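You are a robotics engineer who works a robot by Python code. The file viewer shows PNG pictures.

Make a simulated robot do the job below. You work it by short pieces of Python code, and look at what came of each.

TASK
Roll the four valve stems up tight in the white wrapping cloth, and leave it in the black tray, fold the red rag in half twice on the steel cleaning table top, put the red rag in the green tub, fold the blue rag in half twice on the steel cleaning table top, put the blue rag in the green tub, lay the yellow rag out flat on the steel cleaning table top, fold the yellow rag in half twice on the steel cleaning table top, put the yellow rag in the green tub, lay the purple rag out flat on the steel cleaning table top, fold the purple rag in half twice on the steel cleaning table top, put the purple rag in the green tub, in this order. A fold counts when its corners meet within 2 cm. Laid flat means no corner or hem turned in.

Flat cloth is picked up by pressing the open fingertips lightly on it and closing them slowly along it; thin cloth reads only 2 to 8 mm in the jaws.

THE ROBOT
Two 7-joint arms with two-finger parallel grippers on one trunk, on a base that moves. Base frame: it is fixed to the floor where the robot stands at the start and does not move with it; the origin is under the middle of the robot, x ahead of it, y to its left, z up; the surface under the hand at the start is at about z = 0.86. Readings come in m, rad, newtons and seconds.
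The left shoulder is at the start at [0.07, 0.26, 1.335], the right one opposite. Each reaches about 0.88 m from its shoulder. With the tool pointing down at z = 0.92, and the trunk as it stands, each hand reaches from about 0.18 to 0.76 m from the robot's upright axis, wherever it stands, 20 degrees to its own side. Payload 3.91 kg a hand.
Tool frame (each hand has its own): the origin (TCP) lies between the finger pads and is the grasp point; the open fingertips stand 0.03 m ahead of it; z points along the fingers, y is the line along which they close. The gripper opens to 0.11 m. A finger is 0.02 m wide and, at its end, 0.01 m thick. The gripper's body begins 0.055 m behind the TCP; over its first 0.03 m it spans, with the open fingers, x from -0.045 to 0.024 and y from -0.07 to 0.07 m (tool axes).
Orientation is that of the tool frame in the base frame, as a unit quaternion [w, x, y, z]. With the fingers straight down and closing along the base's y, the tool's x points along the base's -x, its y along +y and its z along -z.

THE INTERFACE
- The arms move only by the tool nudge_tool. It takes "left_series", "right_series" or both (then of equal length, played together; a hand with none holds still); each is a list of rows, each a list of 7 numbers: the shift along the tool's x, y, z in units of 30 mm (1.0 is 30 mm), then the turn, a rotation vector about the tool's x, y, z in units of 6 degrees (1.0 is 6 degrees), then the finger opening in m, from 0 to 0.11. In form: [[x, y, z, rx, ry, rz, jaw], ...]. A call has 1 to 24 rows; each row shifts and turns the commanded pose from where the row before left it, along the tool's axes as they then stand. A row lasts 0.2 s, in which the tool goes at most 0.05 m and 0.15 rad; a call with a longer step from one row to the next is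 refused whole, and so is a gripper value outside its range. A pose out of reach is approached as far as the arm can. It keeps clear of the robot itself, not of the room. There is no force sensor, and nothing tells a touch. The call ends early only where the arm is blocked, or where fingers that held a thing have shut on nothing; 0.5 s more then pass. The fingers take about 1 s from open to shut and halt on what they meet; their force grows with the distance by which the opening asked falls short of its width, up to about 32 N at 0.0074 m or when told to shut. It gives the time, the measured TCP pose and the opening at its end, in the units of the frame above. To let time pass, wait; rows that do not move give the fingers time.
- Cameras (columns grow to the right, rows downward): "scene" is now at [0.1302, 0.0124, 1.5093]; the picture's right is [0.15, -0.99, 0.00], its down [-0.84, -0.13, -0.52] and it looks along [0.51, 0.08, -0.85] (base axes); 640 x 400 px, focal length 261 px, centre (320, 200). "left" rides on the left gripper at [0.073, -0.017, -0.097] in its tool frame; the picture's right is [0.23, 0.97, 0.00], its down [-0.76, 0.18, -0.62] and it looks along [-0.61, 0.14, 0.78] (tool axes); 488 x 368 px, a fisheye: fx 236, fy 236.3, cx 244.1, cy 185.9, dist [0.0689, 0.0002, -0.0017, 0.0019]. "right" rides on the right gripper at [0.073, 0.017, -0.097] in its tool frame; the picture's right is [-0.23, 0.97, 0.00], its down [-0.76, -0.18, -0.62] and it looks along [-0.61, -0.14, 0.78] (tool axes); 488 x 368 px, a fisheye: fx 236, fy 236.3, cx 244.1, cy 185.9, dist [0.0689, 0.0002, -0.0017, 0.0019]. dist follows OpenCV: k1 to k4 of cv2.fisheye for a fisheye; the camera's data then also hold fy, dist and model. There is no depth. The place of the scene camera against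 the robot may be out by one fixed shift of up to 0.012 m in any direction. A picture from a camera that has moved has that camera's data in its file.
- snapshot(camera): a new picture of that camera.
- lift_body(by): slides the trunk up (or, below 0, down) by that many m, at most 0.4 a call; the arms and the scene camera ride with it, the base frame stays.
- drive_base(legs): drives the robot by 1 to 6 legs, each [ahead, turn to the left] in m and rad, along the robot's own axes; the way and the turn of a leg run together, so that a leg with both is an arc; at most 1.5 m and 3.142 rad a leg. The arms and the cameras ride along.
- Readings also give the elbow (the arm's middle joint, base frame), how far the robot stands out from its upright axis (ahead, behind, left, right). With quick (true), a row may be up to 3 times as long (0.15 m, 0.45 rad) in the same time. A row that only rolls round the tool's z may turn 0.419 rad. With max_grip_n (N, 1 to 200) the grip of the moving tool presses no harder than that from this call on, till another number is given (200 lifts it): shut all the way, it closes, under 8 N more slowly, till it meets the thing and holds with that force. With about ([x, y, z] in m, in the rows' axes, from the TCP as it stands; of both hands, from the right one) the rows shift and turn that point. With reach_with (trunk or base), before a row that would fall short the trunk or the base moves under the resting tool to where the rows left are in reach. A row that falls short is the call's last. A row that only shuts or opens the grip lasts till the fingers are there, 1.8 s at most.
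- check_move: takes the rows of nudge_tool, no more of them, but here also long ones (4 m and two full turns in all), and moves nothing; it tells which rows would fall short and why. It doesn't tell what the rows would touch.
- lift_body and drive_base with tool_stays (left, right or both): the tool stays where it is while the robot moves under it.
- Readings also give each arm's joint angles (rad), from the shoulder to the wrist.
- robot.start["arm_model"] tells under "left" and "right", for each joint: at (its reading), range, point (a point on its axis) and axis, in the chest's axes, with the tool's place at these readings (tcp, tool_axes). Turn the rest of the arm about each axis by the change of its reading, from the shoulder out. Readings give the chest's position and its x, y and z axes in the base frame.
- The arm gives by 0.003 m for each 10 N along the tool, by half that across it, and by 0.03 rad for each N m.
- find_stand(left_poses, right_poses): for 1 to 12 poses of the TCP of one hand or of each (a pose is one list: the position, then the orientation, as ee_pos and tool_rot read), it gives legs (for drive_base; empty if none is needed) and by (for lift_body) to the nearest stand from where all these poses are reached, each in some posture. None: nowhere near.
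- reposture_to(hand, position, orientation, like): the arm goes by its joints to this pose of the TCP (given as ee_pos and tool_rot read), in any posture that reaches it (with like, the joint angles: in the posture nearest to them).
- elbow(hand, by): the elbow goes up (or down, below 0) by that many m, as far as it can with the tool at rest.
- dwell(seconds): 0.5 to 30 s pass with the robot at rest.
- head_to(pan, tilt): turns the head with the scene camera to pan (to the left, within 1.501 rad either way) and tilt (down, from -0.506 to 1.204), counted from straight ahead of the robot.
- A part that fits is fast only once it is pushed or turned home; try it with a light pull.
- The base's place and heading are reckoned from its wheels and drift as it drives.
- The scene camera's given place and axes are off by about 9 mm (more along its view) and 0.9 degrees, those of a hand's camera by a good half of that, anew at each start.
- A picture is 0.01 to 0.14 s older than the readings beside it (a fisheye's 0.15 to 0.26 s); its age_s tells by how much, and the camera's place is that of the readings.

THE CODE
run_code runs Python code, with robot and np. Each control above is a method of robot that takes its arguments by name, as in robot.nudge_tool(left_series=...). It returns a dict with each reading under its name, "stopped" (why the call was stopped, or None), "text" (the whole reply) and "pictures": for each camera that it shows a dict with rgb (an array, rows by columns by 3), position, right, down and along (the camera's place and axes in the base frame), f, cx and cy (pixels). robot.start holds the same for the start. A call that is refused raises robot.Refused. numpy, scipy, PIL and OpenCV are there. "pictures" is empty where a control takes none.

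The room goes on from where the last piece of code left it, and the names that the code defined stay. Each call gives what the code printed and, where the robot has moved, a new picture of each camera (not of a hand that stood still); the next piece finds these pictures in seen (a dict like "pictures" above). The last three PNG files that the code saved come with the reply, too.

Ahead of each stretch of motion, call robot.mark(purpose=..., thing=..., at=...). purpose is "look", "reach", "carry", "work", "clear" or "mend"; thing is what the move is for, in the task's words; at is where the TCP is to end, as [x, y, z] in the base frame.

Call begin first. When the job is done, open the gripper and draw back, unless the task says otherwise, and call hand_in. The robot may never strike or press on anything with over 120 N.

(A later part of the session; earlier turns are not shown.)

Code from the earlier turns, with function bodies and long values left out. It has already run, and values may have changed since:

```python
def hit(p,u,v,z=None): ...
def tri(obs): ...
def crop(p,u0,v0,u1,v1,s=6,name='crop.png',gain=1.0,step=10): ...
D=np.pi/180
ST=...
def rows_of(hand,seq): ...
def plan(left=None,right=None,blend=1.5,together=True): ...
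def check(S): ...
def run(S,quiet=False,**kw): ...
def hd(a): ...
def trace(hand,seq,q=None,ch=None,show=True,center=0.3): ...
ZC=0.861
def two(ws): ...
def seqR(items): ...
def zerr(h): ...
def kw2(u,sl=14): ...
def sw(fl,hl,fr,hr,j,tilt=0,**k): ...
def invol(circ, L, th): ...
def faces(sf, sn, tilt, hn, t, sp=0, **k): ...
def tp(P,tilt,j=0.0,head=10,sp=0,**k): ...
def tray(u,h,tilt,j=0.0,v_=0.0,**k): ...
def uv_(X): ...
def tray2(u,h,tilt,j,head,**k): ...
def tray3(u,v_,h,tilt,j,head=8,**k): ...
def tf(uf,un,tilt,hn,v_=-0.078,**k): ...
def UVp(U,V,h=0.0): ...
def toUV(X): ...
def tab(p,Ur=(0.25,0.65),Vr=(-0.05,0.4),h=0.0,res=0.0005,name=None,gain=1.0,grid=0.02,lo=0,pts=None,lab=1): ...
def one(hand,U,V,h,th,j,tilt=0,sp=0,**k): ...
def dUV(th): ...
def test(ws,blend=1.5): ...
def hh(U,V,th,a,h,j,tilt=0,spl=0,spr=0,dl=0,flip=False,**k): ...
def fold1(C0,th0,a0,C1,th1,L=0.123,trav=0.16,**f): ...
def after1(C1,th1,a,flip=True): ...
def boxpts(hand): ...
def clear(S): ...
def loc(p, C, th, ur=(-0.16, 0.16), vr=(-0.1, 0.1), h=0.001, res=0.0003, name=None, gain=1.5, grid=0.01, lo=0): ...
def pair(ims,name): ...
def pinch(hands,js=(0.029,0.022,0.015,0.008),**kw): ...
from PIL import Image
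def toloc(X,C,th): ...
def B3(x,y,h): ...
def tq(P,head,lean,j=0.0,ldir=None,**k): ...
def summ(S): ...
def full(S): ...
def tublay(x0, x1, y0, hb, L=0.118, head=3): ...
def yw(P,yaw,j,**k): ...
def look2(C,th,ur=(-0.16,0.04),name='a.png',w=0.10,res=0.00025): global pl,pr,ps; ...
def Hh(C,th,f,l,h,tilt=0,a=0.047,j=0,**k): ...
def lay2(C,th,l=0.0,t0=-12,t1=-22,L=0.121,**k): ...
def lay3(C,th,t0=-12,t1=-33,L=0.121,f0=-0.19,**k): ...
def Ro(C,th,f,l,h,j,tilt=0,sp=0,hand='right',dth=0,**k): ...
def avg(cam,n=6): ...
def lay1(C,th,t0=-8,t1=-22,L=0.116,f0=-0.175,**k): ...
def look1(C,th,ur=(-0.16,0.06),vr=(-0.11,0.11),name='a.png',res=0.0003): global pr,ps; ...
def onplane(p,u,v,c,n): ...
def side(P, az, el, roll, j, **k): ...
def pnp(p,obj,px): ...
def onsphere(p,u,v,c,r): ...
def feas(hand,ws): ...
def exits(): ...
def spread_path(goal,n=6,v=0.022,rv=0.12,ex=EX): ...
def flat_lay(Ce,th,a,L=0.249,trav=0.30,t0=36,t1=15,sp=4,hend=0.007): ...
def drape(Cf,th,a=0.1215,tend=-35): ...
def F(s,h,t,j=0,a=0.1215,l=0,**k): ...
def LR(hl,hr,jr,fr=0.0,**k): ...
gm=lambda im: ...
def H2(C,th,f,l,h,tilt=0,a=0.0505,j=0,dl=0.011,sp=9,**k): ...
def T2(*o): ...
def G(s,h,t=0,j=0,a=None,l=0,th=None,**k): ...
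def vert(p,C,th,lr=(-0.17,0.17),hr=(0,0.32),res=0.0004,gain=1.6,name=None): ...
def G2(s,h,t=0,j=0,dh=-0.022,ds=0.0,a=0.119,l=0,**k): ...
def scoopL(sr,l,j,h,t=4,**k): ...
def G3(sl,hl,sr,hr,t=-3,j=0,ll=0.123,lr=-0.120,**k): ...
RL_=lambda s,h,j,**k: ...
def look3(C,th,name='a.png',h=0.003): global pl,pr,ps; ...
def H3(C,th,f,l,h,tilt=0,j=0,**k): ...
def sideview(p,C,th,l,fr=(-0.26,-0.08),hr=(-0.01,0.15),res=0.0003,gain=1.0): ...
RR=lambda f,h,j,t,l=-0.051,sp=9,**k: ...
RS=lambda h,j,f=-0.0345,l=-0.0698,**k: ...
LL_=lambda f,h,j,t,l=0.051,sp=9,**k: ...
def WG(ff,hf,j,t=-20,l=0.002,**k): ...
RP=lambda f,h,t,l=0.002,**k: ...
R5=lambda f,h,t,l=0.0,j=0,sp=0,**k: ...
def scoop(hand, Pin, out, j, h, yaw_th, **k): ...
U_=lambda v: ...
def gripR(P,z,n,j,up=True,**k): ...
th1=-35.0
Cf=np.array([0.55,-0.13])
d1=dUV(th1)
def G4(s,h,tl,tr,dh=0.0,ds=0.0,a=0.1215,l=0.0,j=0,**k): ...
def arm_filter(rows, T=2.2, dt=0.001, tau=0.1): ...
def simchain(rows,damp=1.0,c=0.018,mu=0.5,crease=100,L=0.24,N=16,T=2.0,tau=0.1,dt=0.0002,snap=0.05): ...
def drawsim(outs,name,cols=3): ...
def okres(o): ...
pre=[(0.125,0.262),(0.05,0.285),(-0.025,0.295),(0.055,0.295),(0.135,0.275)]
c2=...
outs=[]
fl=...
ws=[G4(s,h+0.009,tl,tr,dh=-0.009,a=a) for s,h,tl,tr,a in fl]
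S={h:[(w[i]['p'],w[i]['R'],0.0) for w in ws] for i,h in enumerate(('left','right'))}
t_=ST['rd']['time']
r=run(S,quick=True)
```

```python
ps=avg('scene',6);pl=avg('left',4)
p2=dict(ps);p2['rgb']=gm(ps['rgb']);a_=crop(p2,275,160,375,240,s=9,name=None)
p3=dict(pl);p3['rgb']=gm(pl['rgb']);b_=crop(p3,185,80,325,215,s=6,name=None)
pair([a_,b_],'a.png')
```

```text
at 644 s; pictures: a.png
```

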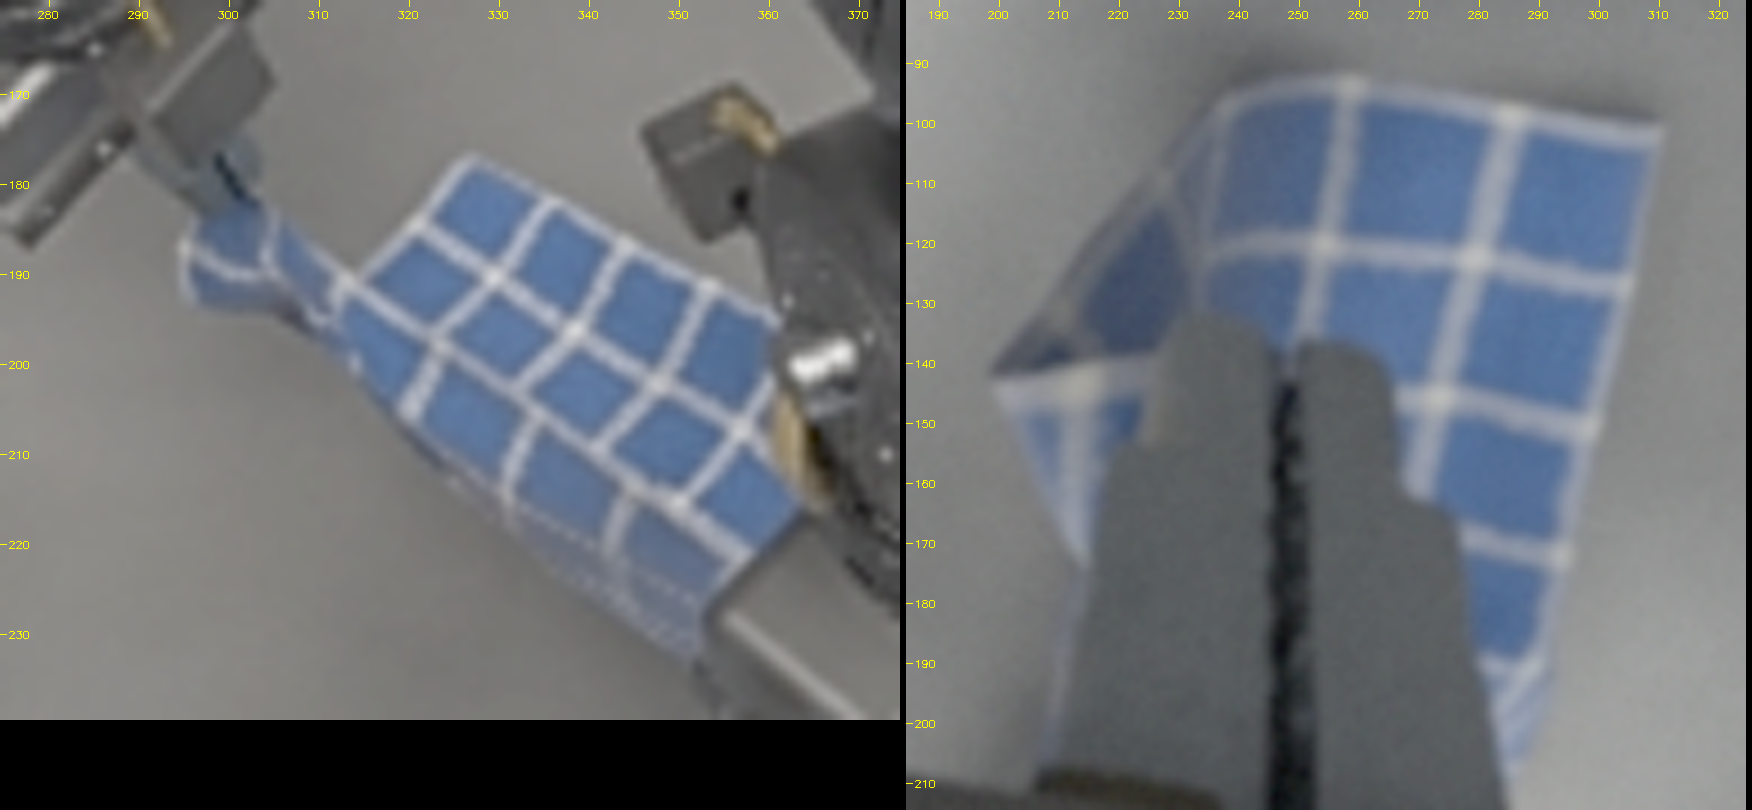

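```python
ws=[G4(-0.134,0.120,12,3,dh=-0.008,v=0.02)]
S=plan(**two(ws));print(clear(S).min(),check(S)[:60]);trace('right',S['right'][-1:])
robot.mark(purpose='work',thing='blue rag',at=[float(x) for x in S['right'][-1][0]])
run(S);look2(Cf,th1,ur=(-0.16,0.10),w=0.16,res=0.0004)
```

```text
0.101 every row is in reach
[[ 1.7793 -0.122  -2.0549  2.2091 -1.0867 -0.134  -0.2728  0.1072  0.    ]]
left p=[0.5219 0.1651 1.0027] err_mm=[ 2.1 -2.1  0.4] rot_err=0.005 gap=0.0020 q=[ 1.69  0.48 -2.05  2.08 -1.01 -0.28  0.92]
right p=[ 0.3858 -0.0362  1.0101] err_mm=[ 1.5 -1.6 -0.9] rot_err=0.005 gap=0.0020 q=[ 1.8  -0.14 -2.09  2.21 -1.04 -0.14 -0.27]
t=645.6 stopped=None chest=[0.0565, -0.0011, 1.3357]
at 646 s; pictures: scene, right, left, a.png
```

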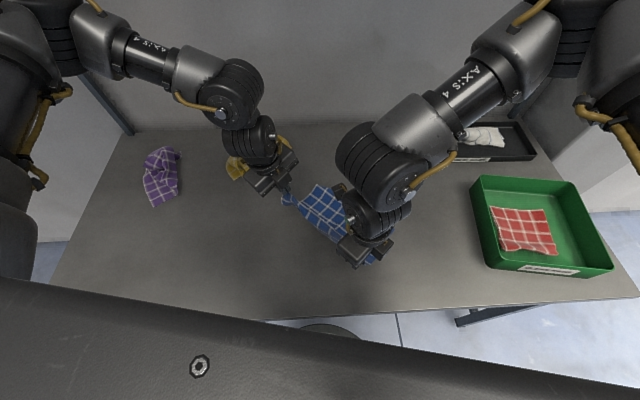

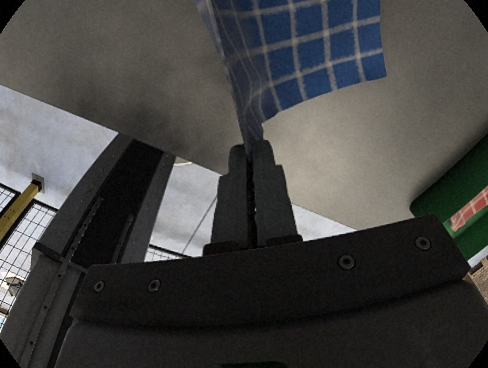

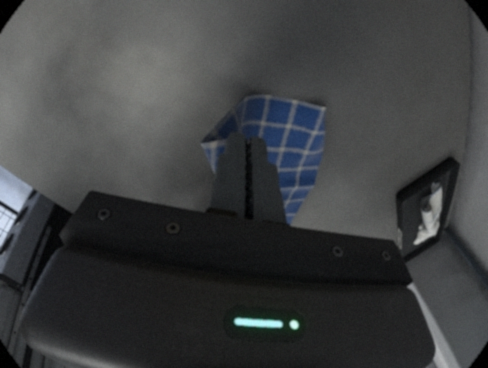

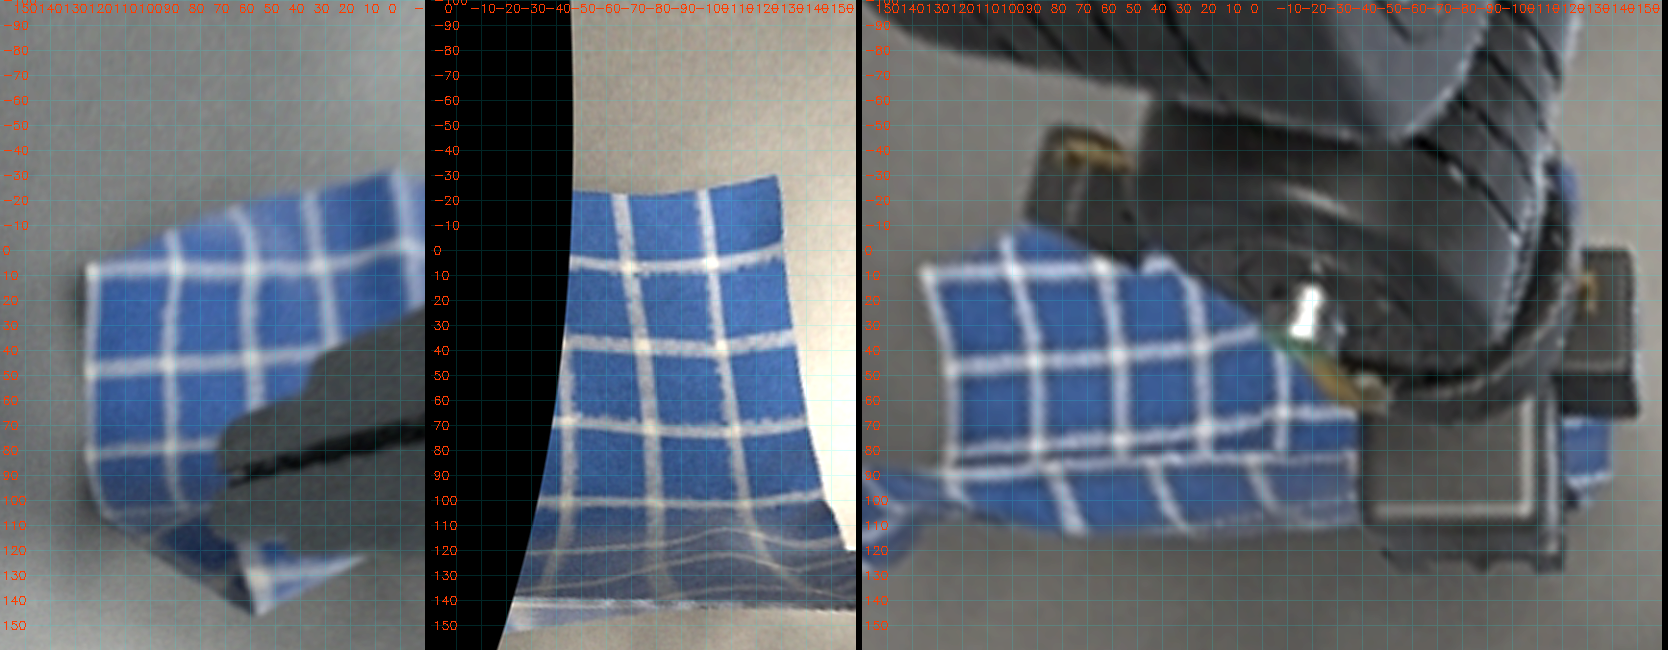

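```python
ws=[G4(-0.098,0.113,8,0,dh=-0.006,ds=-0.004,l=-0.002,v=0.022),G4(-0.048,0.072,3,-3,dh=-0.005,ds=-0.008,l=-0.002,v=0.022),G4(-0.010,0.030,0,-3,dh=-0.003,ds=-0.010,l=-0.002,v=0.018)]
S=plan(**two(ws));print(clear(S).min(),check(S)[:60]);trace('left',S['left'][-1:]);trace('right',S['right'][-1:])
robot.mark(purpose='work',thing='blue rag',at=[float(x) for x in S['right'][-1][0]])
run(S);look2(Cf,th1,ur=(-0.14,0.07),w=0.16,res=0.0004)
```

```text
0.099 every row is in reach
[[ 1.4884  0.1016 -2.0405  1.2638 -1.0898  0.0608  0.5809  0.8182  0.    ]]
[[ 1.522   0.2341 -2.0883  1.843  -1.0387 -0.1394 -0.9562  0.6852  0.    ]]
left p=[0.6177 0.0957 0.9185] err_mm=[ 0.5 -0.9  0.5] rot_err=0.004 gap=0.0020 q=[ 1.52  0.09 -2.12  1.28 -1.02  0.1   0.63]
right p=[ 0.4875 -0.1095  0.9211] err_mm=[ 0.2 -0.4  0.1] rot_err=0.007 gap=0.0020 q=[ 1.59  0.19 -2.21  1.86 -0.93 -0.11 -0.92]
t=648.9 stopped=None chest=[0.0563, -0.0011, 1.3353]
at 649 s; pictures: scene, right, left, a.png
```

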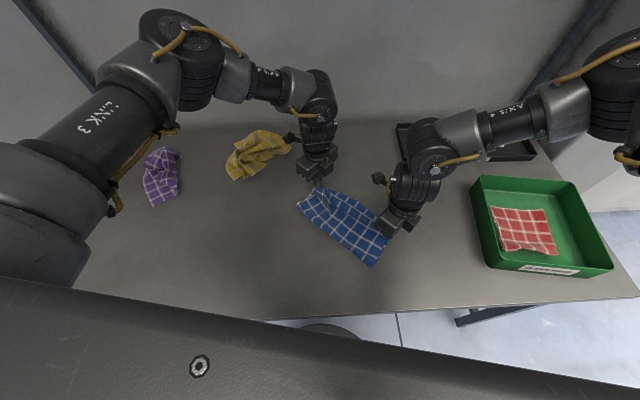

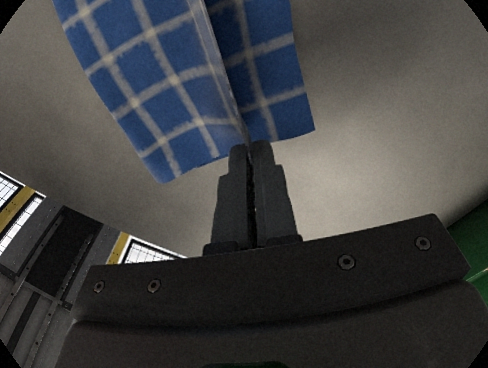

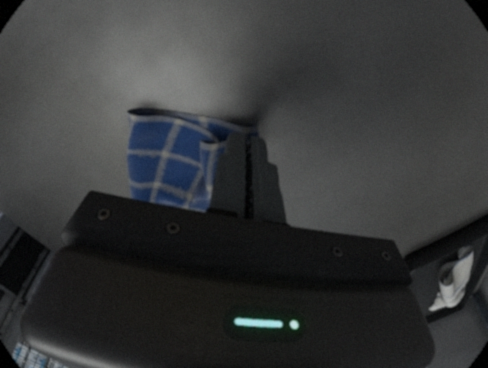

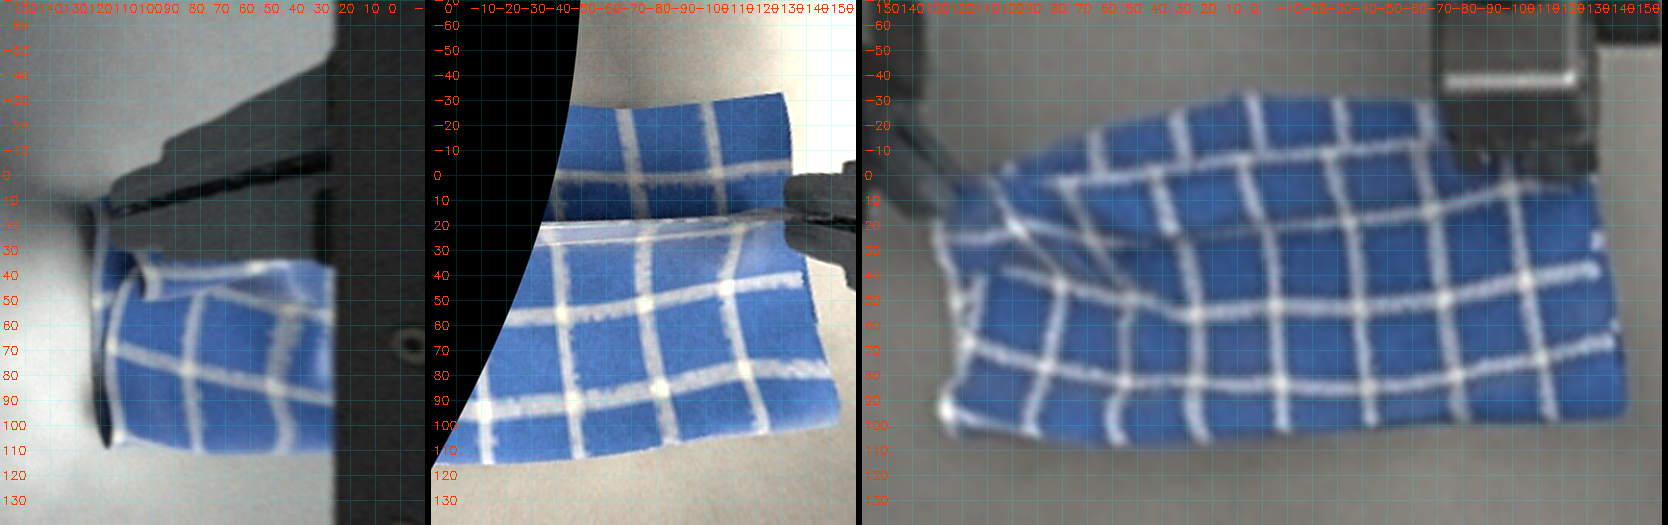

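```python
ws=[G3(0.008,0.016,0.012,0.016,t=-3,ll=0.1195,lr=-0.1235,v=0.012)]
S=plan(**two(ws));print(clear(S).min(),check(S)[:60]);trace('left',S['left'][-1:])
robot.mark(purpose='work',thing='blue rag',at=[float(x) for x in S['right'][-1][0]])
run(S);look2(Cf,th1,ur=(-0.14,0.07),w=0.16,res=0.0004)
p3=dict(pl);p3['rgb']=gm(pl['rgb']);b_=crop(p3,90,80,300,215,s=5,name=None)
p2=dict(ps);p2['rgb']=gm(ps['rgb']);a_=crop(p2,290,170,365,235,s=10,name=None);pair([a_,b_],'b.png')
```

```text
0.099 every row is in reach
[[ 1.4545 -0.0388 -2.0929  0.9677 -1.1195  0.2079  0.4595  0.3173  0.    ]]
left p=[0.6421 0.0785 0.9079] err_mm=[ 0.7 -1.1  0.9] rot_err=0.004 gap=0.0020 q=[ 1.48 -0.05 -2.18  1.   -1.05  0.26  0.52]
right p=[ 0.5058 -0.1222  0.9062] err_mm=[ 0.5 -0.4 -0.8] rot_err=0.007 gap=0.0020 q=[ 1.53  0.23 -2.17  1.77 -0.96 -0.11 -1.02]
t=650.4 stopped=None chest=[0.0564, -0.0017, 1.337]
at 650 s; pictures: scene, right, left, a.png, b.png
```

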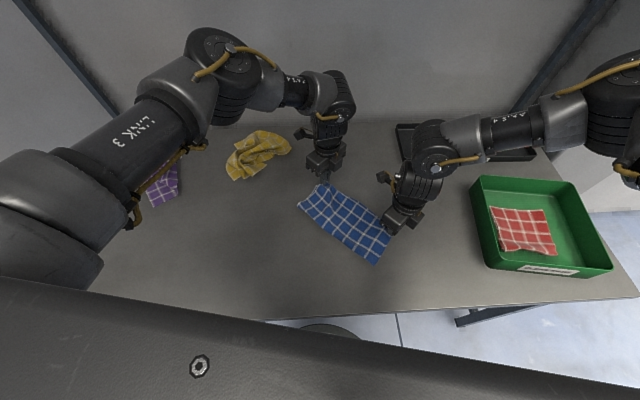

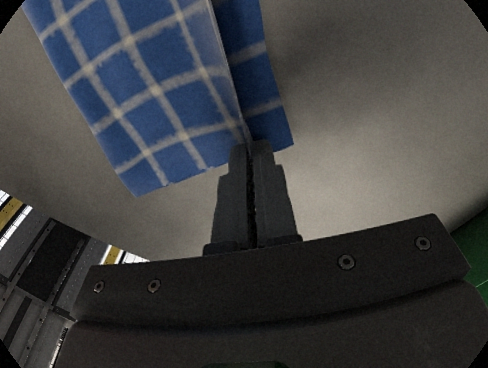

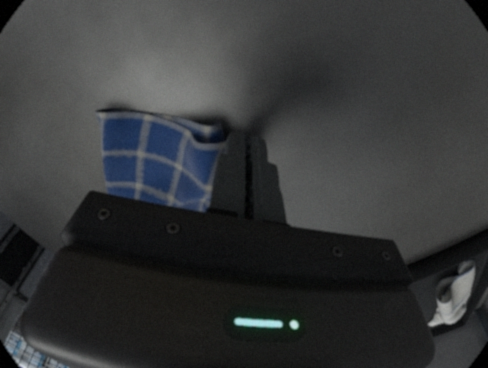

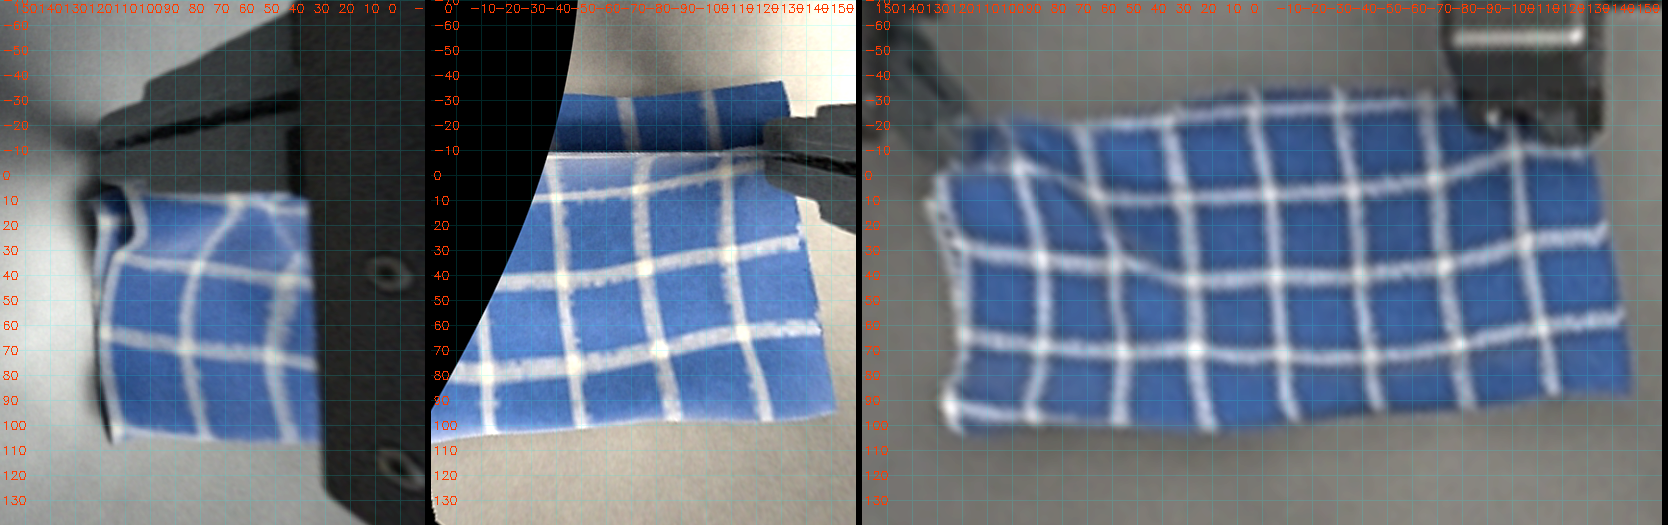

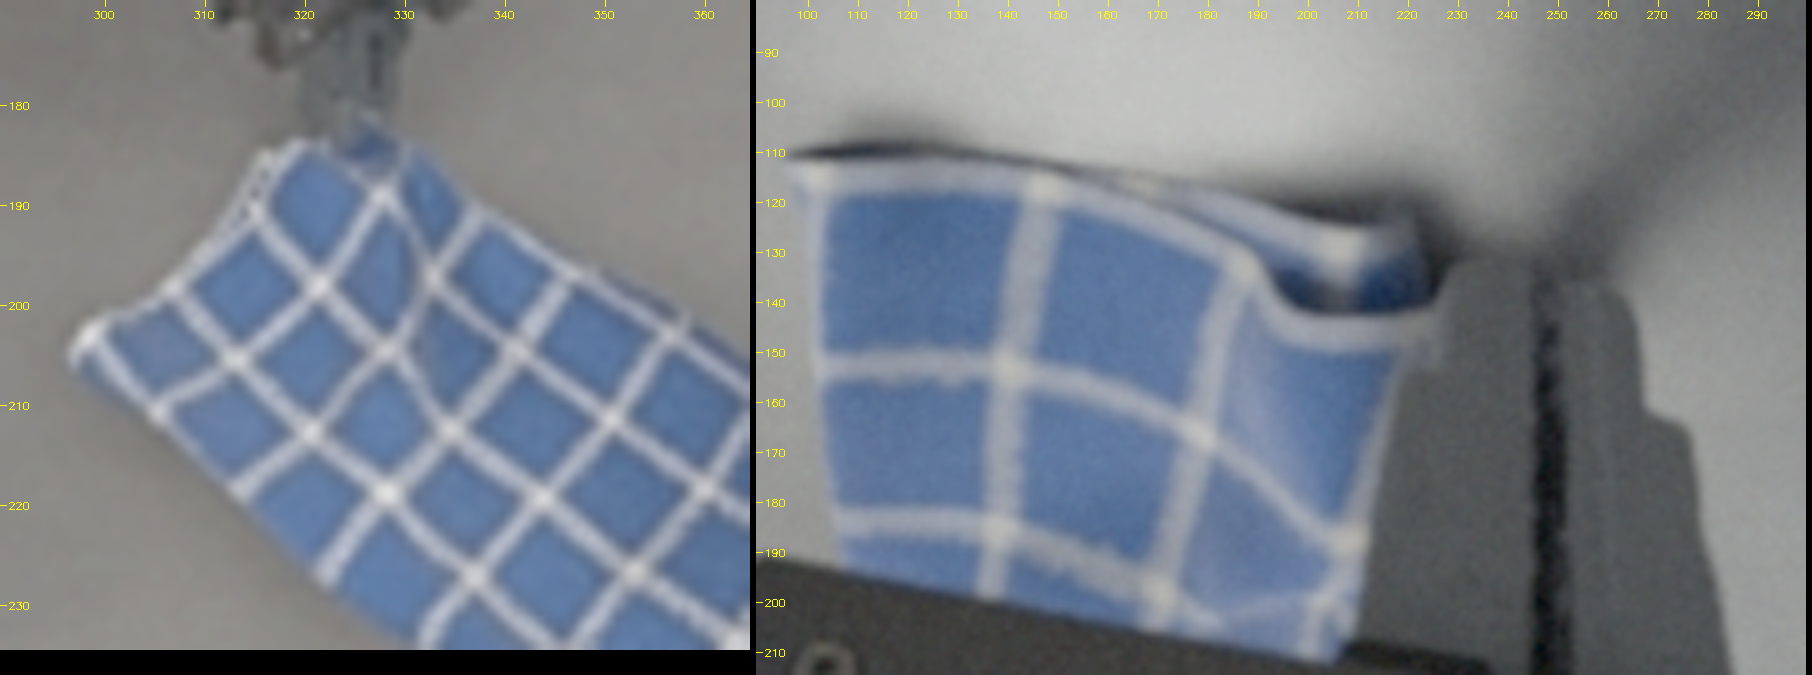

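```python
C1=Cf+0.0135*d1-0.004*dUV(th1+90)
sw,C2,th2=after1(C1,th1,0.1215)
ws=[G3(0.007,0.008,0.016,0.008,t=-3,ll=0.1195,lr=-0.1235,v=0.01),G3(0.011,0.0075,0.020,0.0075,t=-3,j=0.012,ll=0.1195,lr=-0.1235,n=1.5),G3(0.022,0.010,0.031,0.010,t=-2,j=0.03,ll=0.1195,lr=-0.1235,n=2),G3(0.020,0.04,0.030,0.04,t=-1,j=0.03,ll=0.1195,lr=-0.1235,v=0.025)]+sw[3:]
S=plan(**two(ws));print(clear(S).min(),check(S)[:60],len(S['left']),C2,th2)
tl_=trace('left',S['left'],show=False);tr_=trace('right',S['right'],show=False);print(tl_[::3]);print(tr_[::3])
```

```text
0.027 every row is in reach 19 [ 0.5198 -0.1035] 55.0
[[ 1.4439 -0.0393 -2.091   0.9575 -1.1179  0.202   0.4515  0.087   0.    ]
 [ 1.4143 -0.0587 -2.0559  0.8812 -1.1424  0.1869  0.3956  0.0233  0.    ]
 [ 1.4847  0.0056 -2.026   1.0569 -1.1388  0.1534  0.5406  0.1311  0.    ]
 [ 1.5171  0.16   -1.9987  1.4558 -1.0905  0.0151  1.1455  0.1978  0.    ]
 [ 1.4923  0.2083 -1.9714  1.6942 -1.0797 -0.1416  1.7109  0.1876  0.    ]
 [ 1.4521  0.1766 -1.9554  1.8079 -1.1022 -0.2896  2.243   0.1689  0.    ]
 [ 1.4239  0.1145 -1.953   1.8322 -1.1413 -0.3803  2.6337  0.061   0.    ]]
[[ 1.4682  0.2679 -2.0626  1.7477 -1.0485 -0.1391 -1.0723  0.1084  0.    ]
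 [ 1.4472  0.2821 -2.0408  1.713  -1.0647 -0.1445 -1.1161  0.0077  0.    ]
 [ 1.531   0.2827 -2.057   1.7676 -1.0744 -0.1153 -1.0106  0.0766  0.    ]
 [ 1.5342  0.2917 -2.0254  1.6829 -1.0652 -0.0766 -0.6955  0.1074  0.    ]
 [ 1.5119  0.2201 -1.9986  1.5227 -1.0609  0.0115 -0.3573  0.1126  0.    ]
 [ 1.4891  0.1061 -1.9956  1.3726 -1.0687  0.1036  0.0299  0.1409  0.    ]
 [ 1.473   0.0091 -2.009   1.2654 -1.0711  0.1828  0.3364  0.0476  0.    ]]
at 650 s; pictures: scene
```

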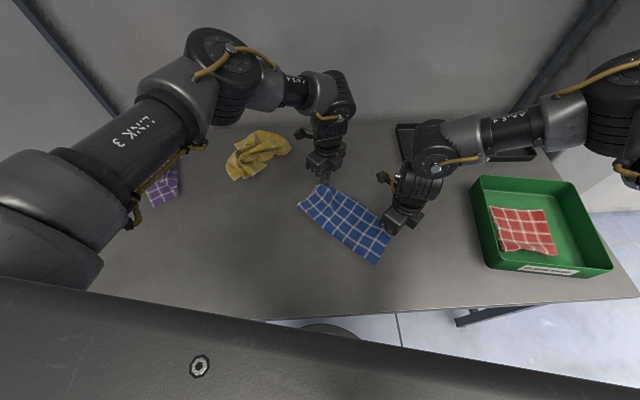

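```python
S=plan(**two(ws[:4]))
robot.mark(purpose='clear',thing='blue rag',at=[float(x) for x in S['right'][-1][0]])
run(S);look2(Cf,th1,ur=(-0.14,0.07),w=0.16,res=0.0004)
p3=dict(pl);p3['rgb']=gm(pl['rgb']);b_=crop(p3,90,80,300,215,s=5,name=None)
p2=dict(ps);p2['rgb']=gm(ps['rgb']);a_=crop(p2,290,170,365,235,s=10,name=None);pair([a_,b_],'b.png')
```

```text
left p=[0.6516 0.0722 0.9314] err_mm=[ 1.2 -1.1  0.4] rot_err=0.003 gap=0.0303 q=[ 1.52 -0.04 -2.14  1.02 -1.06  0.25  0.52]
right p=[ 0.5196 -0.1324  0.931 ] err_mm=[ 0.4 -0.9  0. ] rot_err=0.004 gap=0.0296 q=[ 1.59  0.25 -2.15  1.8  -0.99 -0.09 -1.02]
t=652.5 stopped=None chest=[0.0566, -0.0016, 1.3369]
at 653 s; pictures: scene, right, left, a.png, b.png
```

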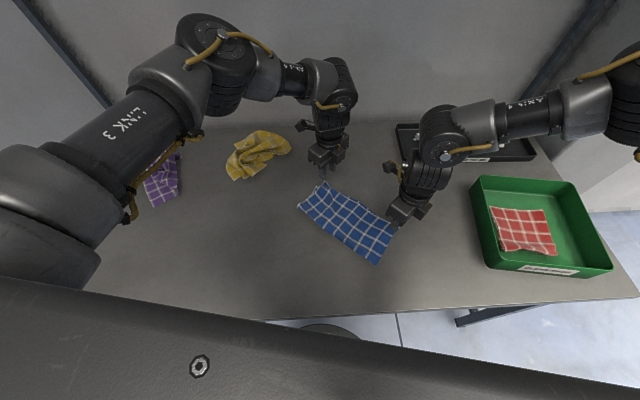

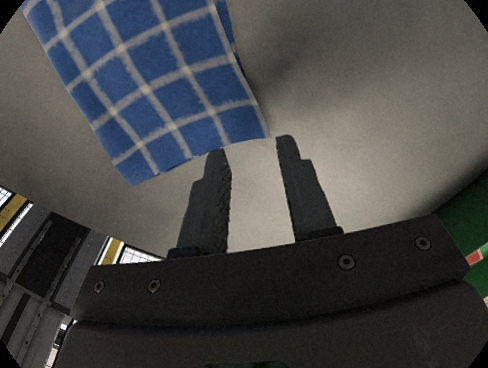

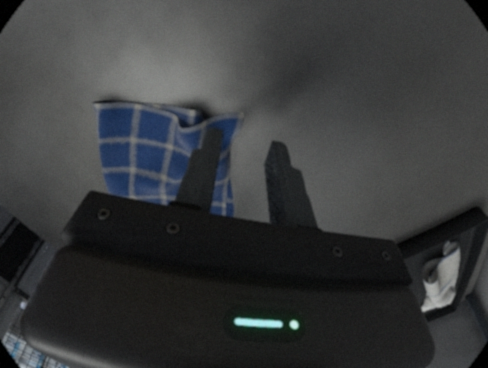

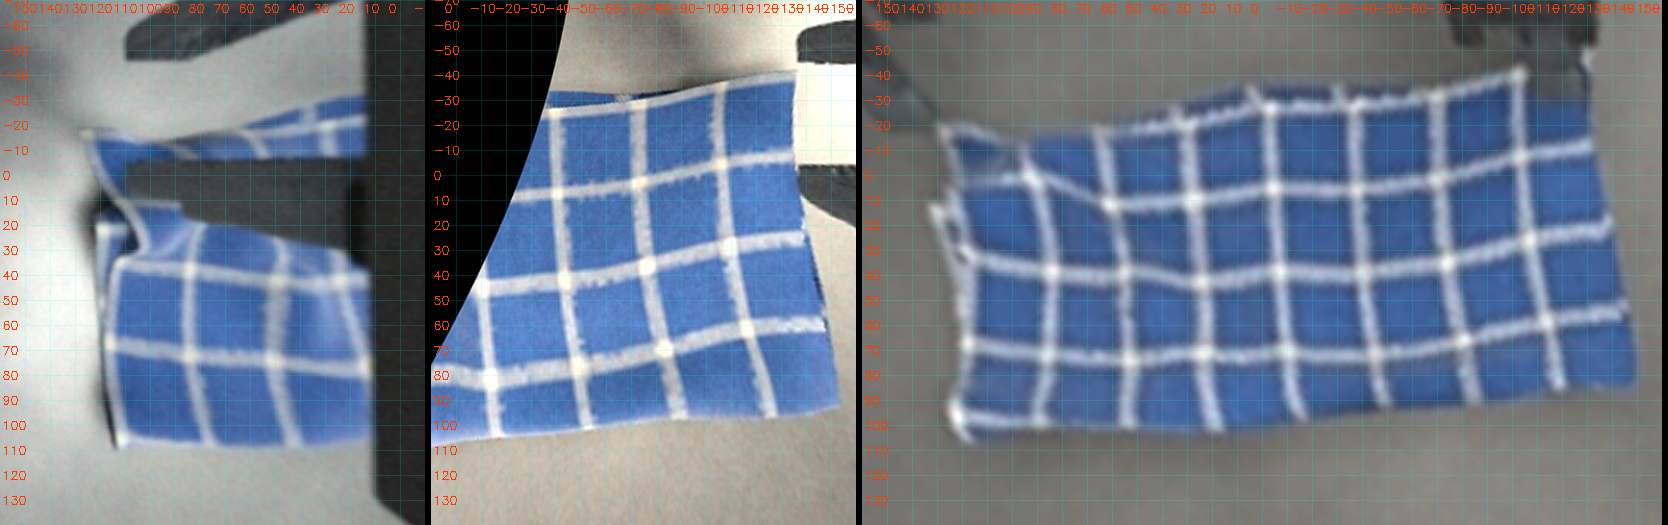

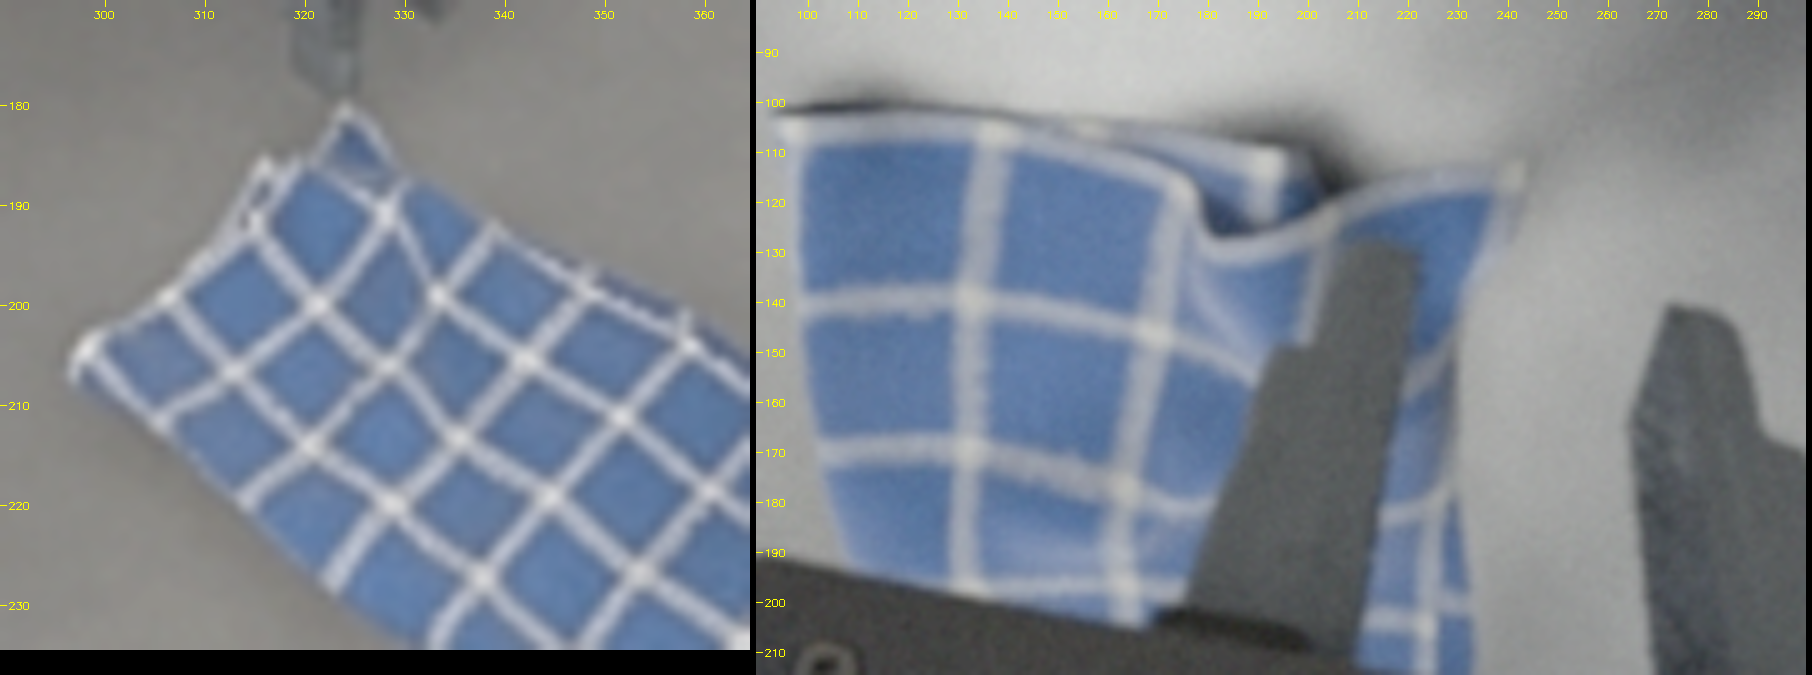

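```python
pl=avg('left',6);ps=avg('scene',8)
for nm,a_,b_ in(('row7 edge',(192.7,111.1),(316.0,186.0)),('TL',(241,114.5),(324,180.3)),('top row2',(174.7,117.1),(315.2,191.5)),('hump',(181.3,129.1),(318.5,187)),('row4',(96.5,104.5),(298.2,204.3)),('top row3',(136,105.5),(306.4,198.6))):
    X,e=tri([(pl,*a_),(ps,*b_)]);print(nm,np.round(toloc(X,Cf,th1)*1000,1),e)
p3=dict(pl);p3['rgb']=gm(pl['rgb']);b_=crop(p3,140,90,250,160,s=10,name=None,step=5)
p2=dict(ps);p2['rgb']=gm(ps['rgb']);a_=crop(p2,305,175,345,205,s=18,name=None,step=5);pair([a_,b_],'b.png')
print(toloc(pl['position'],Cf,th1))
```

```text
row7 edge [-19.2 125.   12.2] [np.float64(0.0001), np.float64(0.0001)]
TL [ 16.6 126.6   3.9] [np.float64(0.0003), np.float64(0.0003)]
top row2 [-33.1 115.2   7.6] [np.float64(0.0003), np.float64(0.0003)]
hump [-22.9 112.9  22.4] [np.float64(0.0015), np.float64(0.0015)]
row4 [-99.3 117.1  11.1] [np.float64(0.0003), np.float64(0.0003)]
top row3 [-67.  117.8   3.9] [np.float64(0.0001), np.float64(0.0001)]
[0.008  0.1927 0.1749]
at 653 s; pictures: b.png
```

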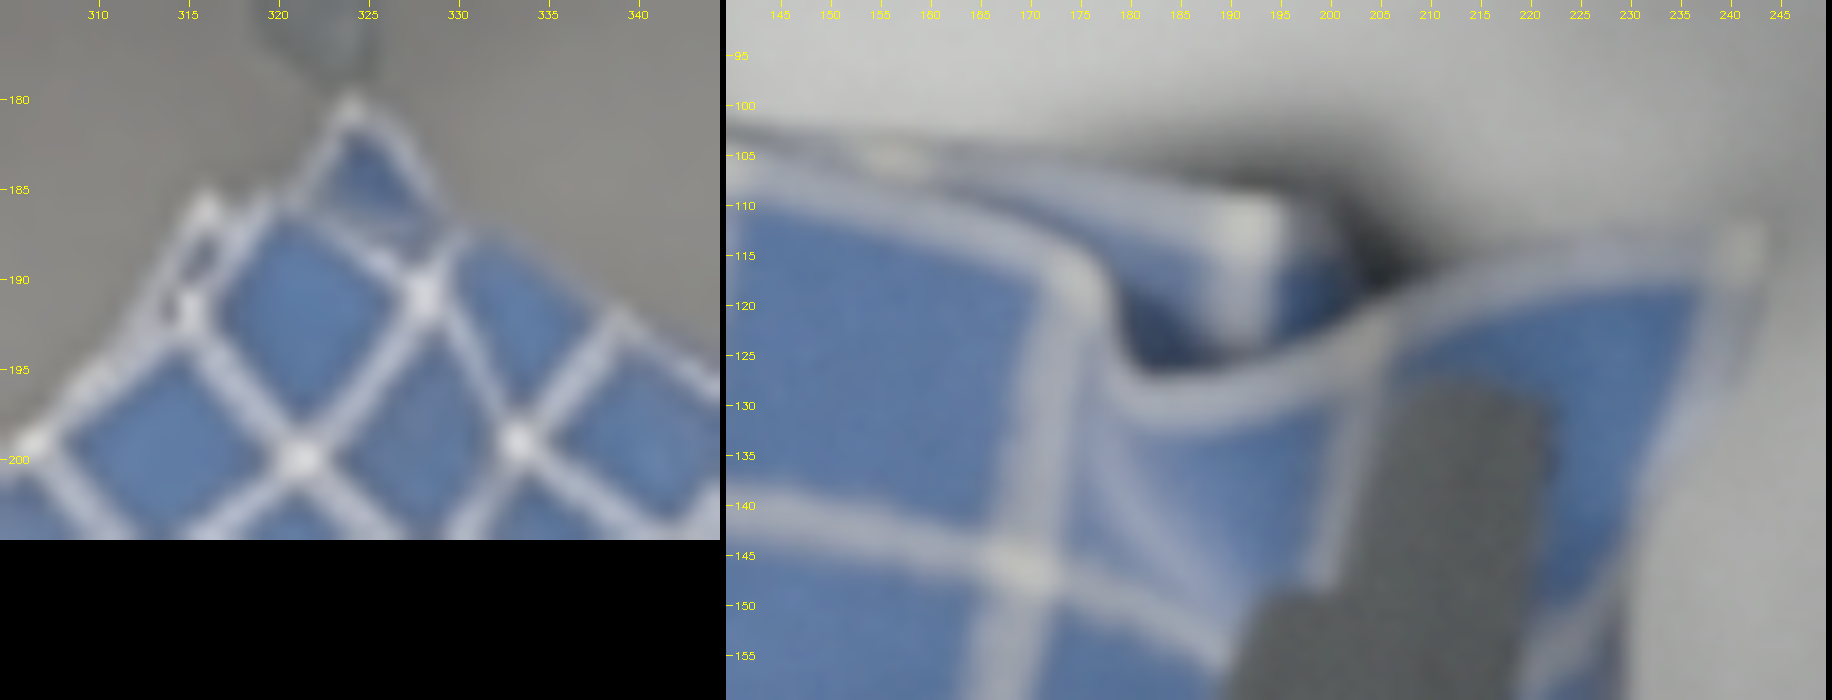

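```python
def rearf(s,l,h,j=0.06,t=14,sp=-2,hand='left',C=None,th=None,**k):
    # pose that puts the lowest edge of the rear finger at (s,l,h)
    C=Cf if C is None else C;th=th1 if th is None else th;o=j/2+0.007
    return Ro(C,th,s+o*np.cos(t*D),l,h+o*np.sin(t*D),j,tilt=t,sp=sp,hand=hand,**k)
wl=[rearf(-0.018,0.1265,0.026,v=0.015,n=3),rearf(-0.020,0.1265,0.014,v=0.008),rearf(-0.027,0.1265,0.0055,v=0.006),rearf(-0.033,0.1265,0.002,v=0.005),rearf(-0.048,0.1265,0.0012,v=0.006)]
S=plan(left=wl,blend=1.0);print(clear(S).min(),check(S)[:60],len(S['left']));print(trace('left',S['left'],show=False)[::3])
for p_,R_,j_ in S['left'][::2]:
    y=R_[:,1]*np.sign(R_[:,1]@hd(th1));print(np.round(toloc(p_+0.03*R_[:,2]-(j_/2+0.007)*y,Cf,th1)*1000,1),np.round(toloc(p_+0.03*R_[:,2]+(j_/2)*y,Cf,th1)*1000,1))
robot.mark(purpose='mend',thing='blue rag',at=[float(x) for x in S['left'][-1][0]])
run(S)
def zoomL(name='b.png',bl=(110,70,300,200),bs=(295,170,350,215)):
    global pl,ps
    pl=avg('left',4);ps=avg('scene',6)
    p3=dict(pl);p3['rgb']=gm(pl['rgb']);b_=crop(p3,*bl,s=6,name=None)
    p2=dict(ps);p2['rgb']=gm(ps['rgb']);a_=crop(p2,*bs,s=13,name=None,step=5);pair([a_,b_],name)
zoomL()
```

```text
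0.099 every row is in reach 12
[[ 1.4907  0.0181 -2.0357  1.0805 -1.1002  0.1253  0.5012  0.1247  0.    ]
 [ 1.3919  0.2135 -1.839   1.3547 -1.0386 -0.2558  0.4997  0.0949  0.    ]
 [ 1.334   0.2324 -1.794   1.3512 -1.0435 -0.3093  0.4578  0.0141  0.    ]
 [ 1.3193  0.2634 -1.7917  1.4046 -1.0425 -0.3398  0.4711  0.0253  0.    ]]
[ -4.6 120.6  38.5] [ 37.  120.6  39.5]
[-14.7 124.9  29.7] [ 44.6 125.   40.8]
[-19.6 126.5  16.6] [ 45.4 126.5  32.8]
[-25.9 126.5   6.9] [ 39.1 126.5  23.1]
[-34.1 126.5   2.1] [ 30.9 126.5  18.3]
[-45.2 126.5   1.3] [ 19.8 126.5  17.6]
left p=[0.6219 0.1    0.901 ] err_mm=[ 0.8 -1.1  0.8] rot_err=0.005 gap=0.0598 q=[ 1.48  0.21 -2.12  1.48 -0.83 -0.21  0.64]
t=655.2 stopped=None chest=[0.0563, -0.0012, 1.3366]
at 655 s; pictures: scene, left, b.png
```

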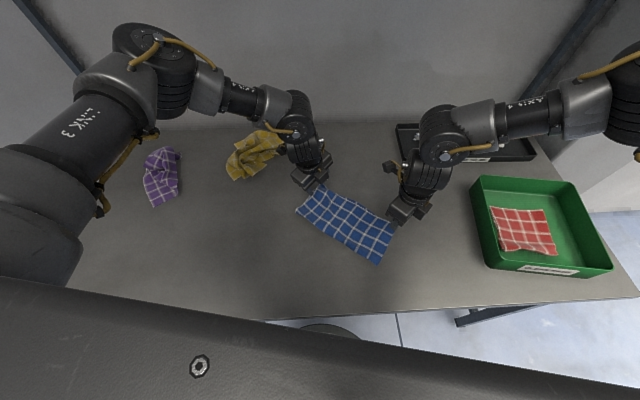

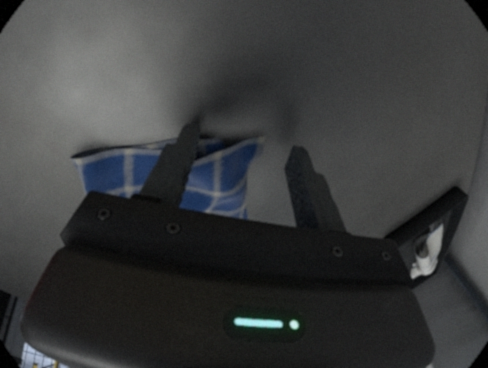

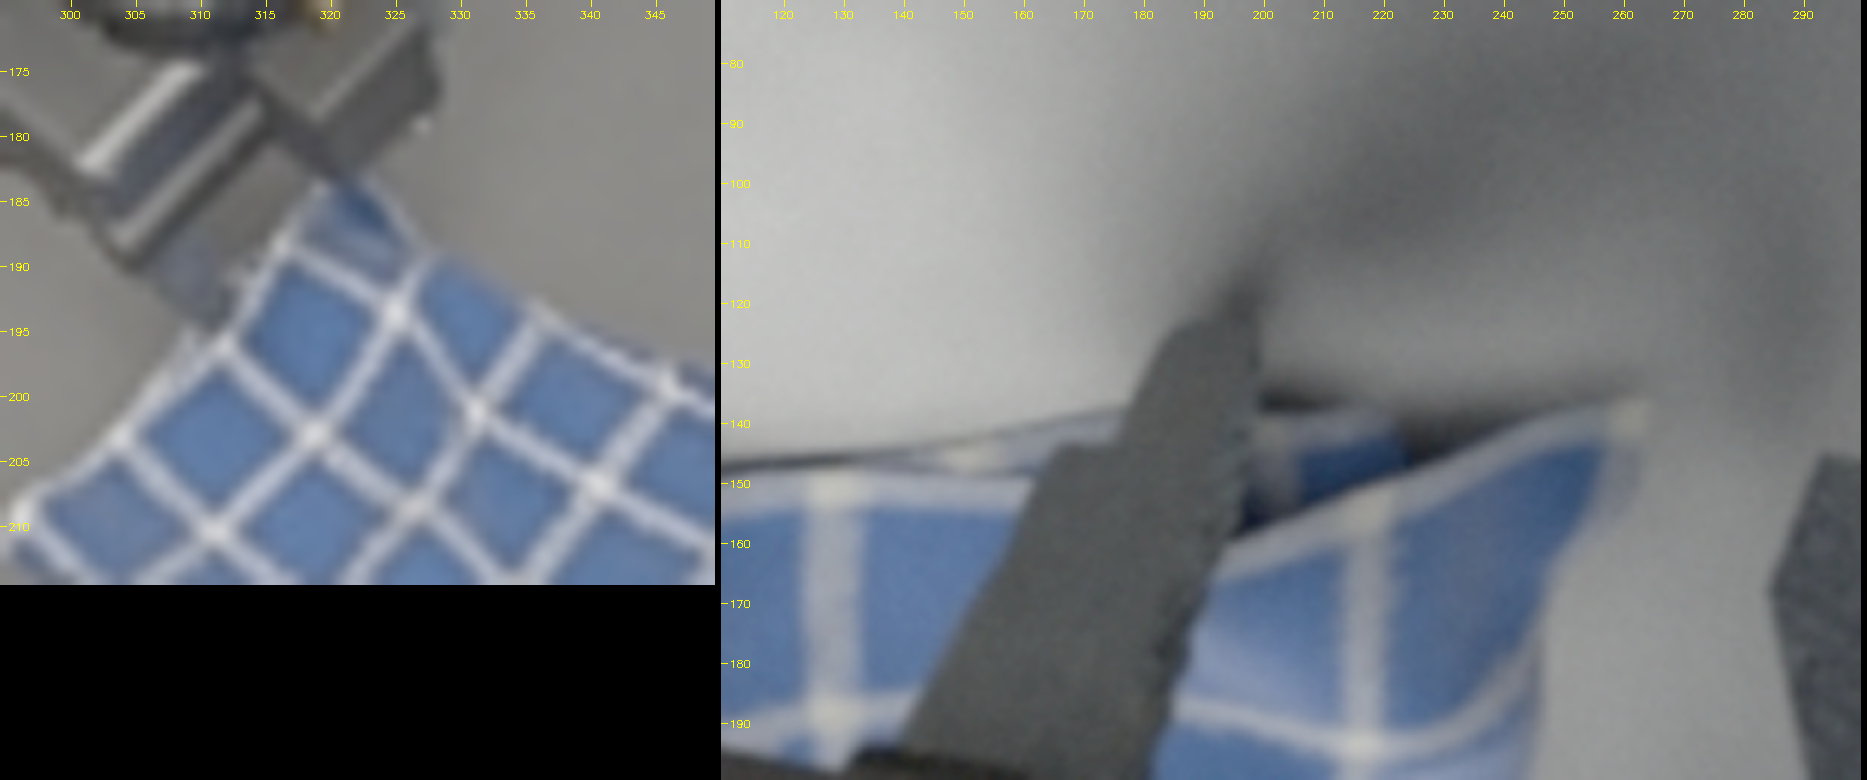

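```python
pl=avg('left',12)
im=crop(pl,170,120,275,175,s=14,name=None,step=5);im=(255*(np.clip(im/255.*1.8,0,1))**0.55).astype(np.uint8);Image.fromarray(im).save('a.png')
for nm,uv in(('row7',(201,141)),('end',(221,140)),('end2',(223,146)),('TL',(261,139)),('row6',(150,145))):
    print(nm,[np.round(toloc(hit(pl,*uv,z=ZC+h_),Cf,th1)*1000,1) for h_ in(0.002,0.012)])
print(toloc(pl['position'],Cf,th1))
tab_=loc(avg('scene',4),Cf,th1,ur=(-0.14,0.07),vr=(-0.16,0.16),res=0.0004,gain=1.6,h=0.003,name='b.png')
```

```text
row7 [array([-37.8, 123.5,   2. ]), array([-39.3, 128.7,  12. ])]
end [array([-24.7, 125.4,   2. ]), array([-27.1, 130.5,  12. ])]
end2 [array([-22.5, 121. ,   2. ]), array([-25.1, 126.4,  12. ])]
TL [array([  3. , 129.1,   2. ]), array([ -1.5, 133.9,  12. ])]
row6 [array([-70.7, 118.3,   2. ]), array([-69.8, 123.9,  12. ])]
[-0.0585  0.1952  0.1398]
at 655 s; pictures: a.png, b.png
```

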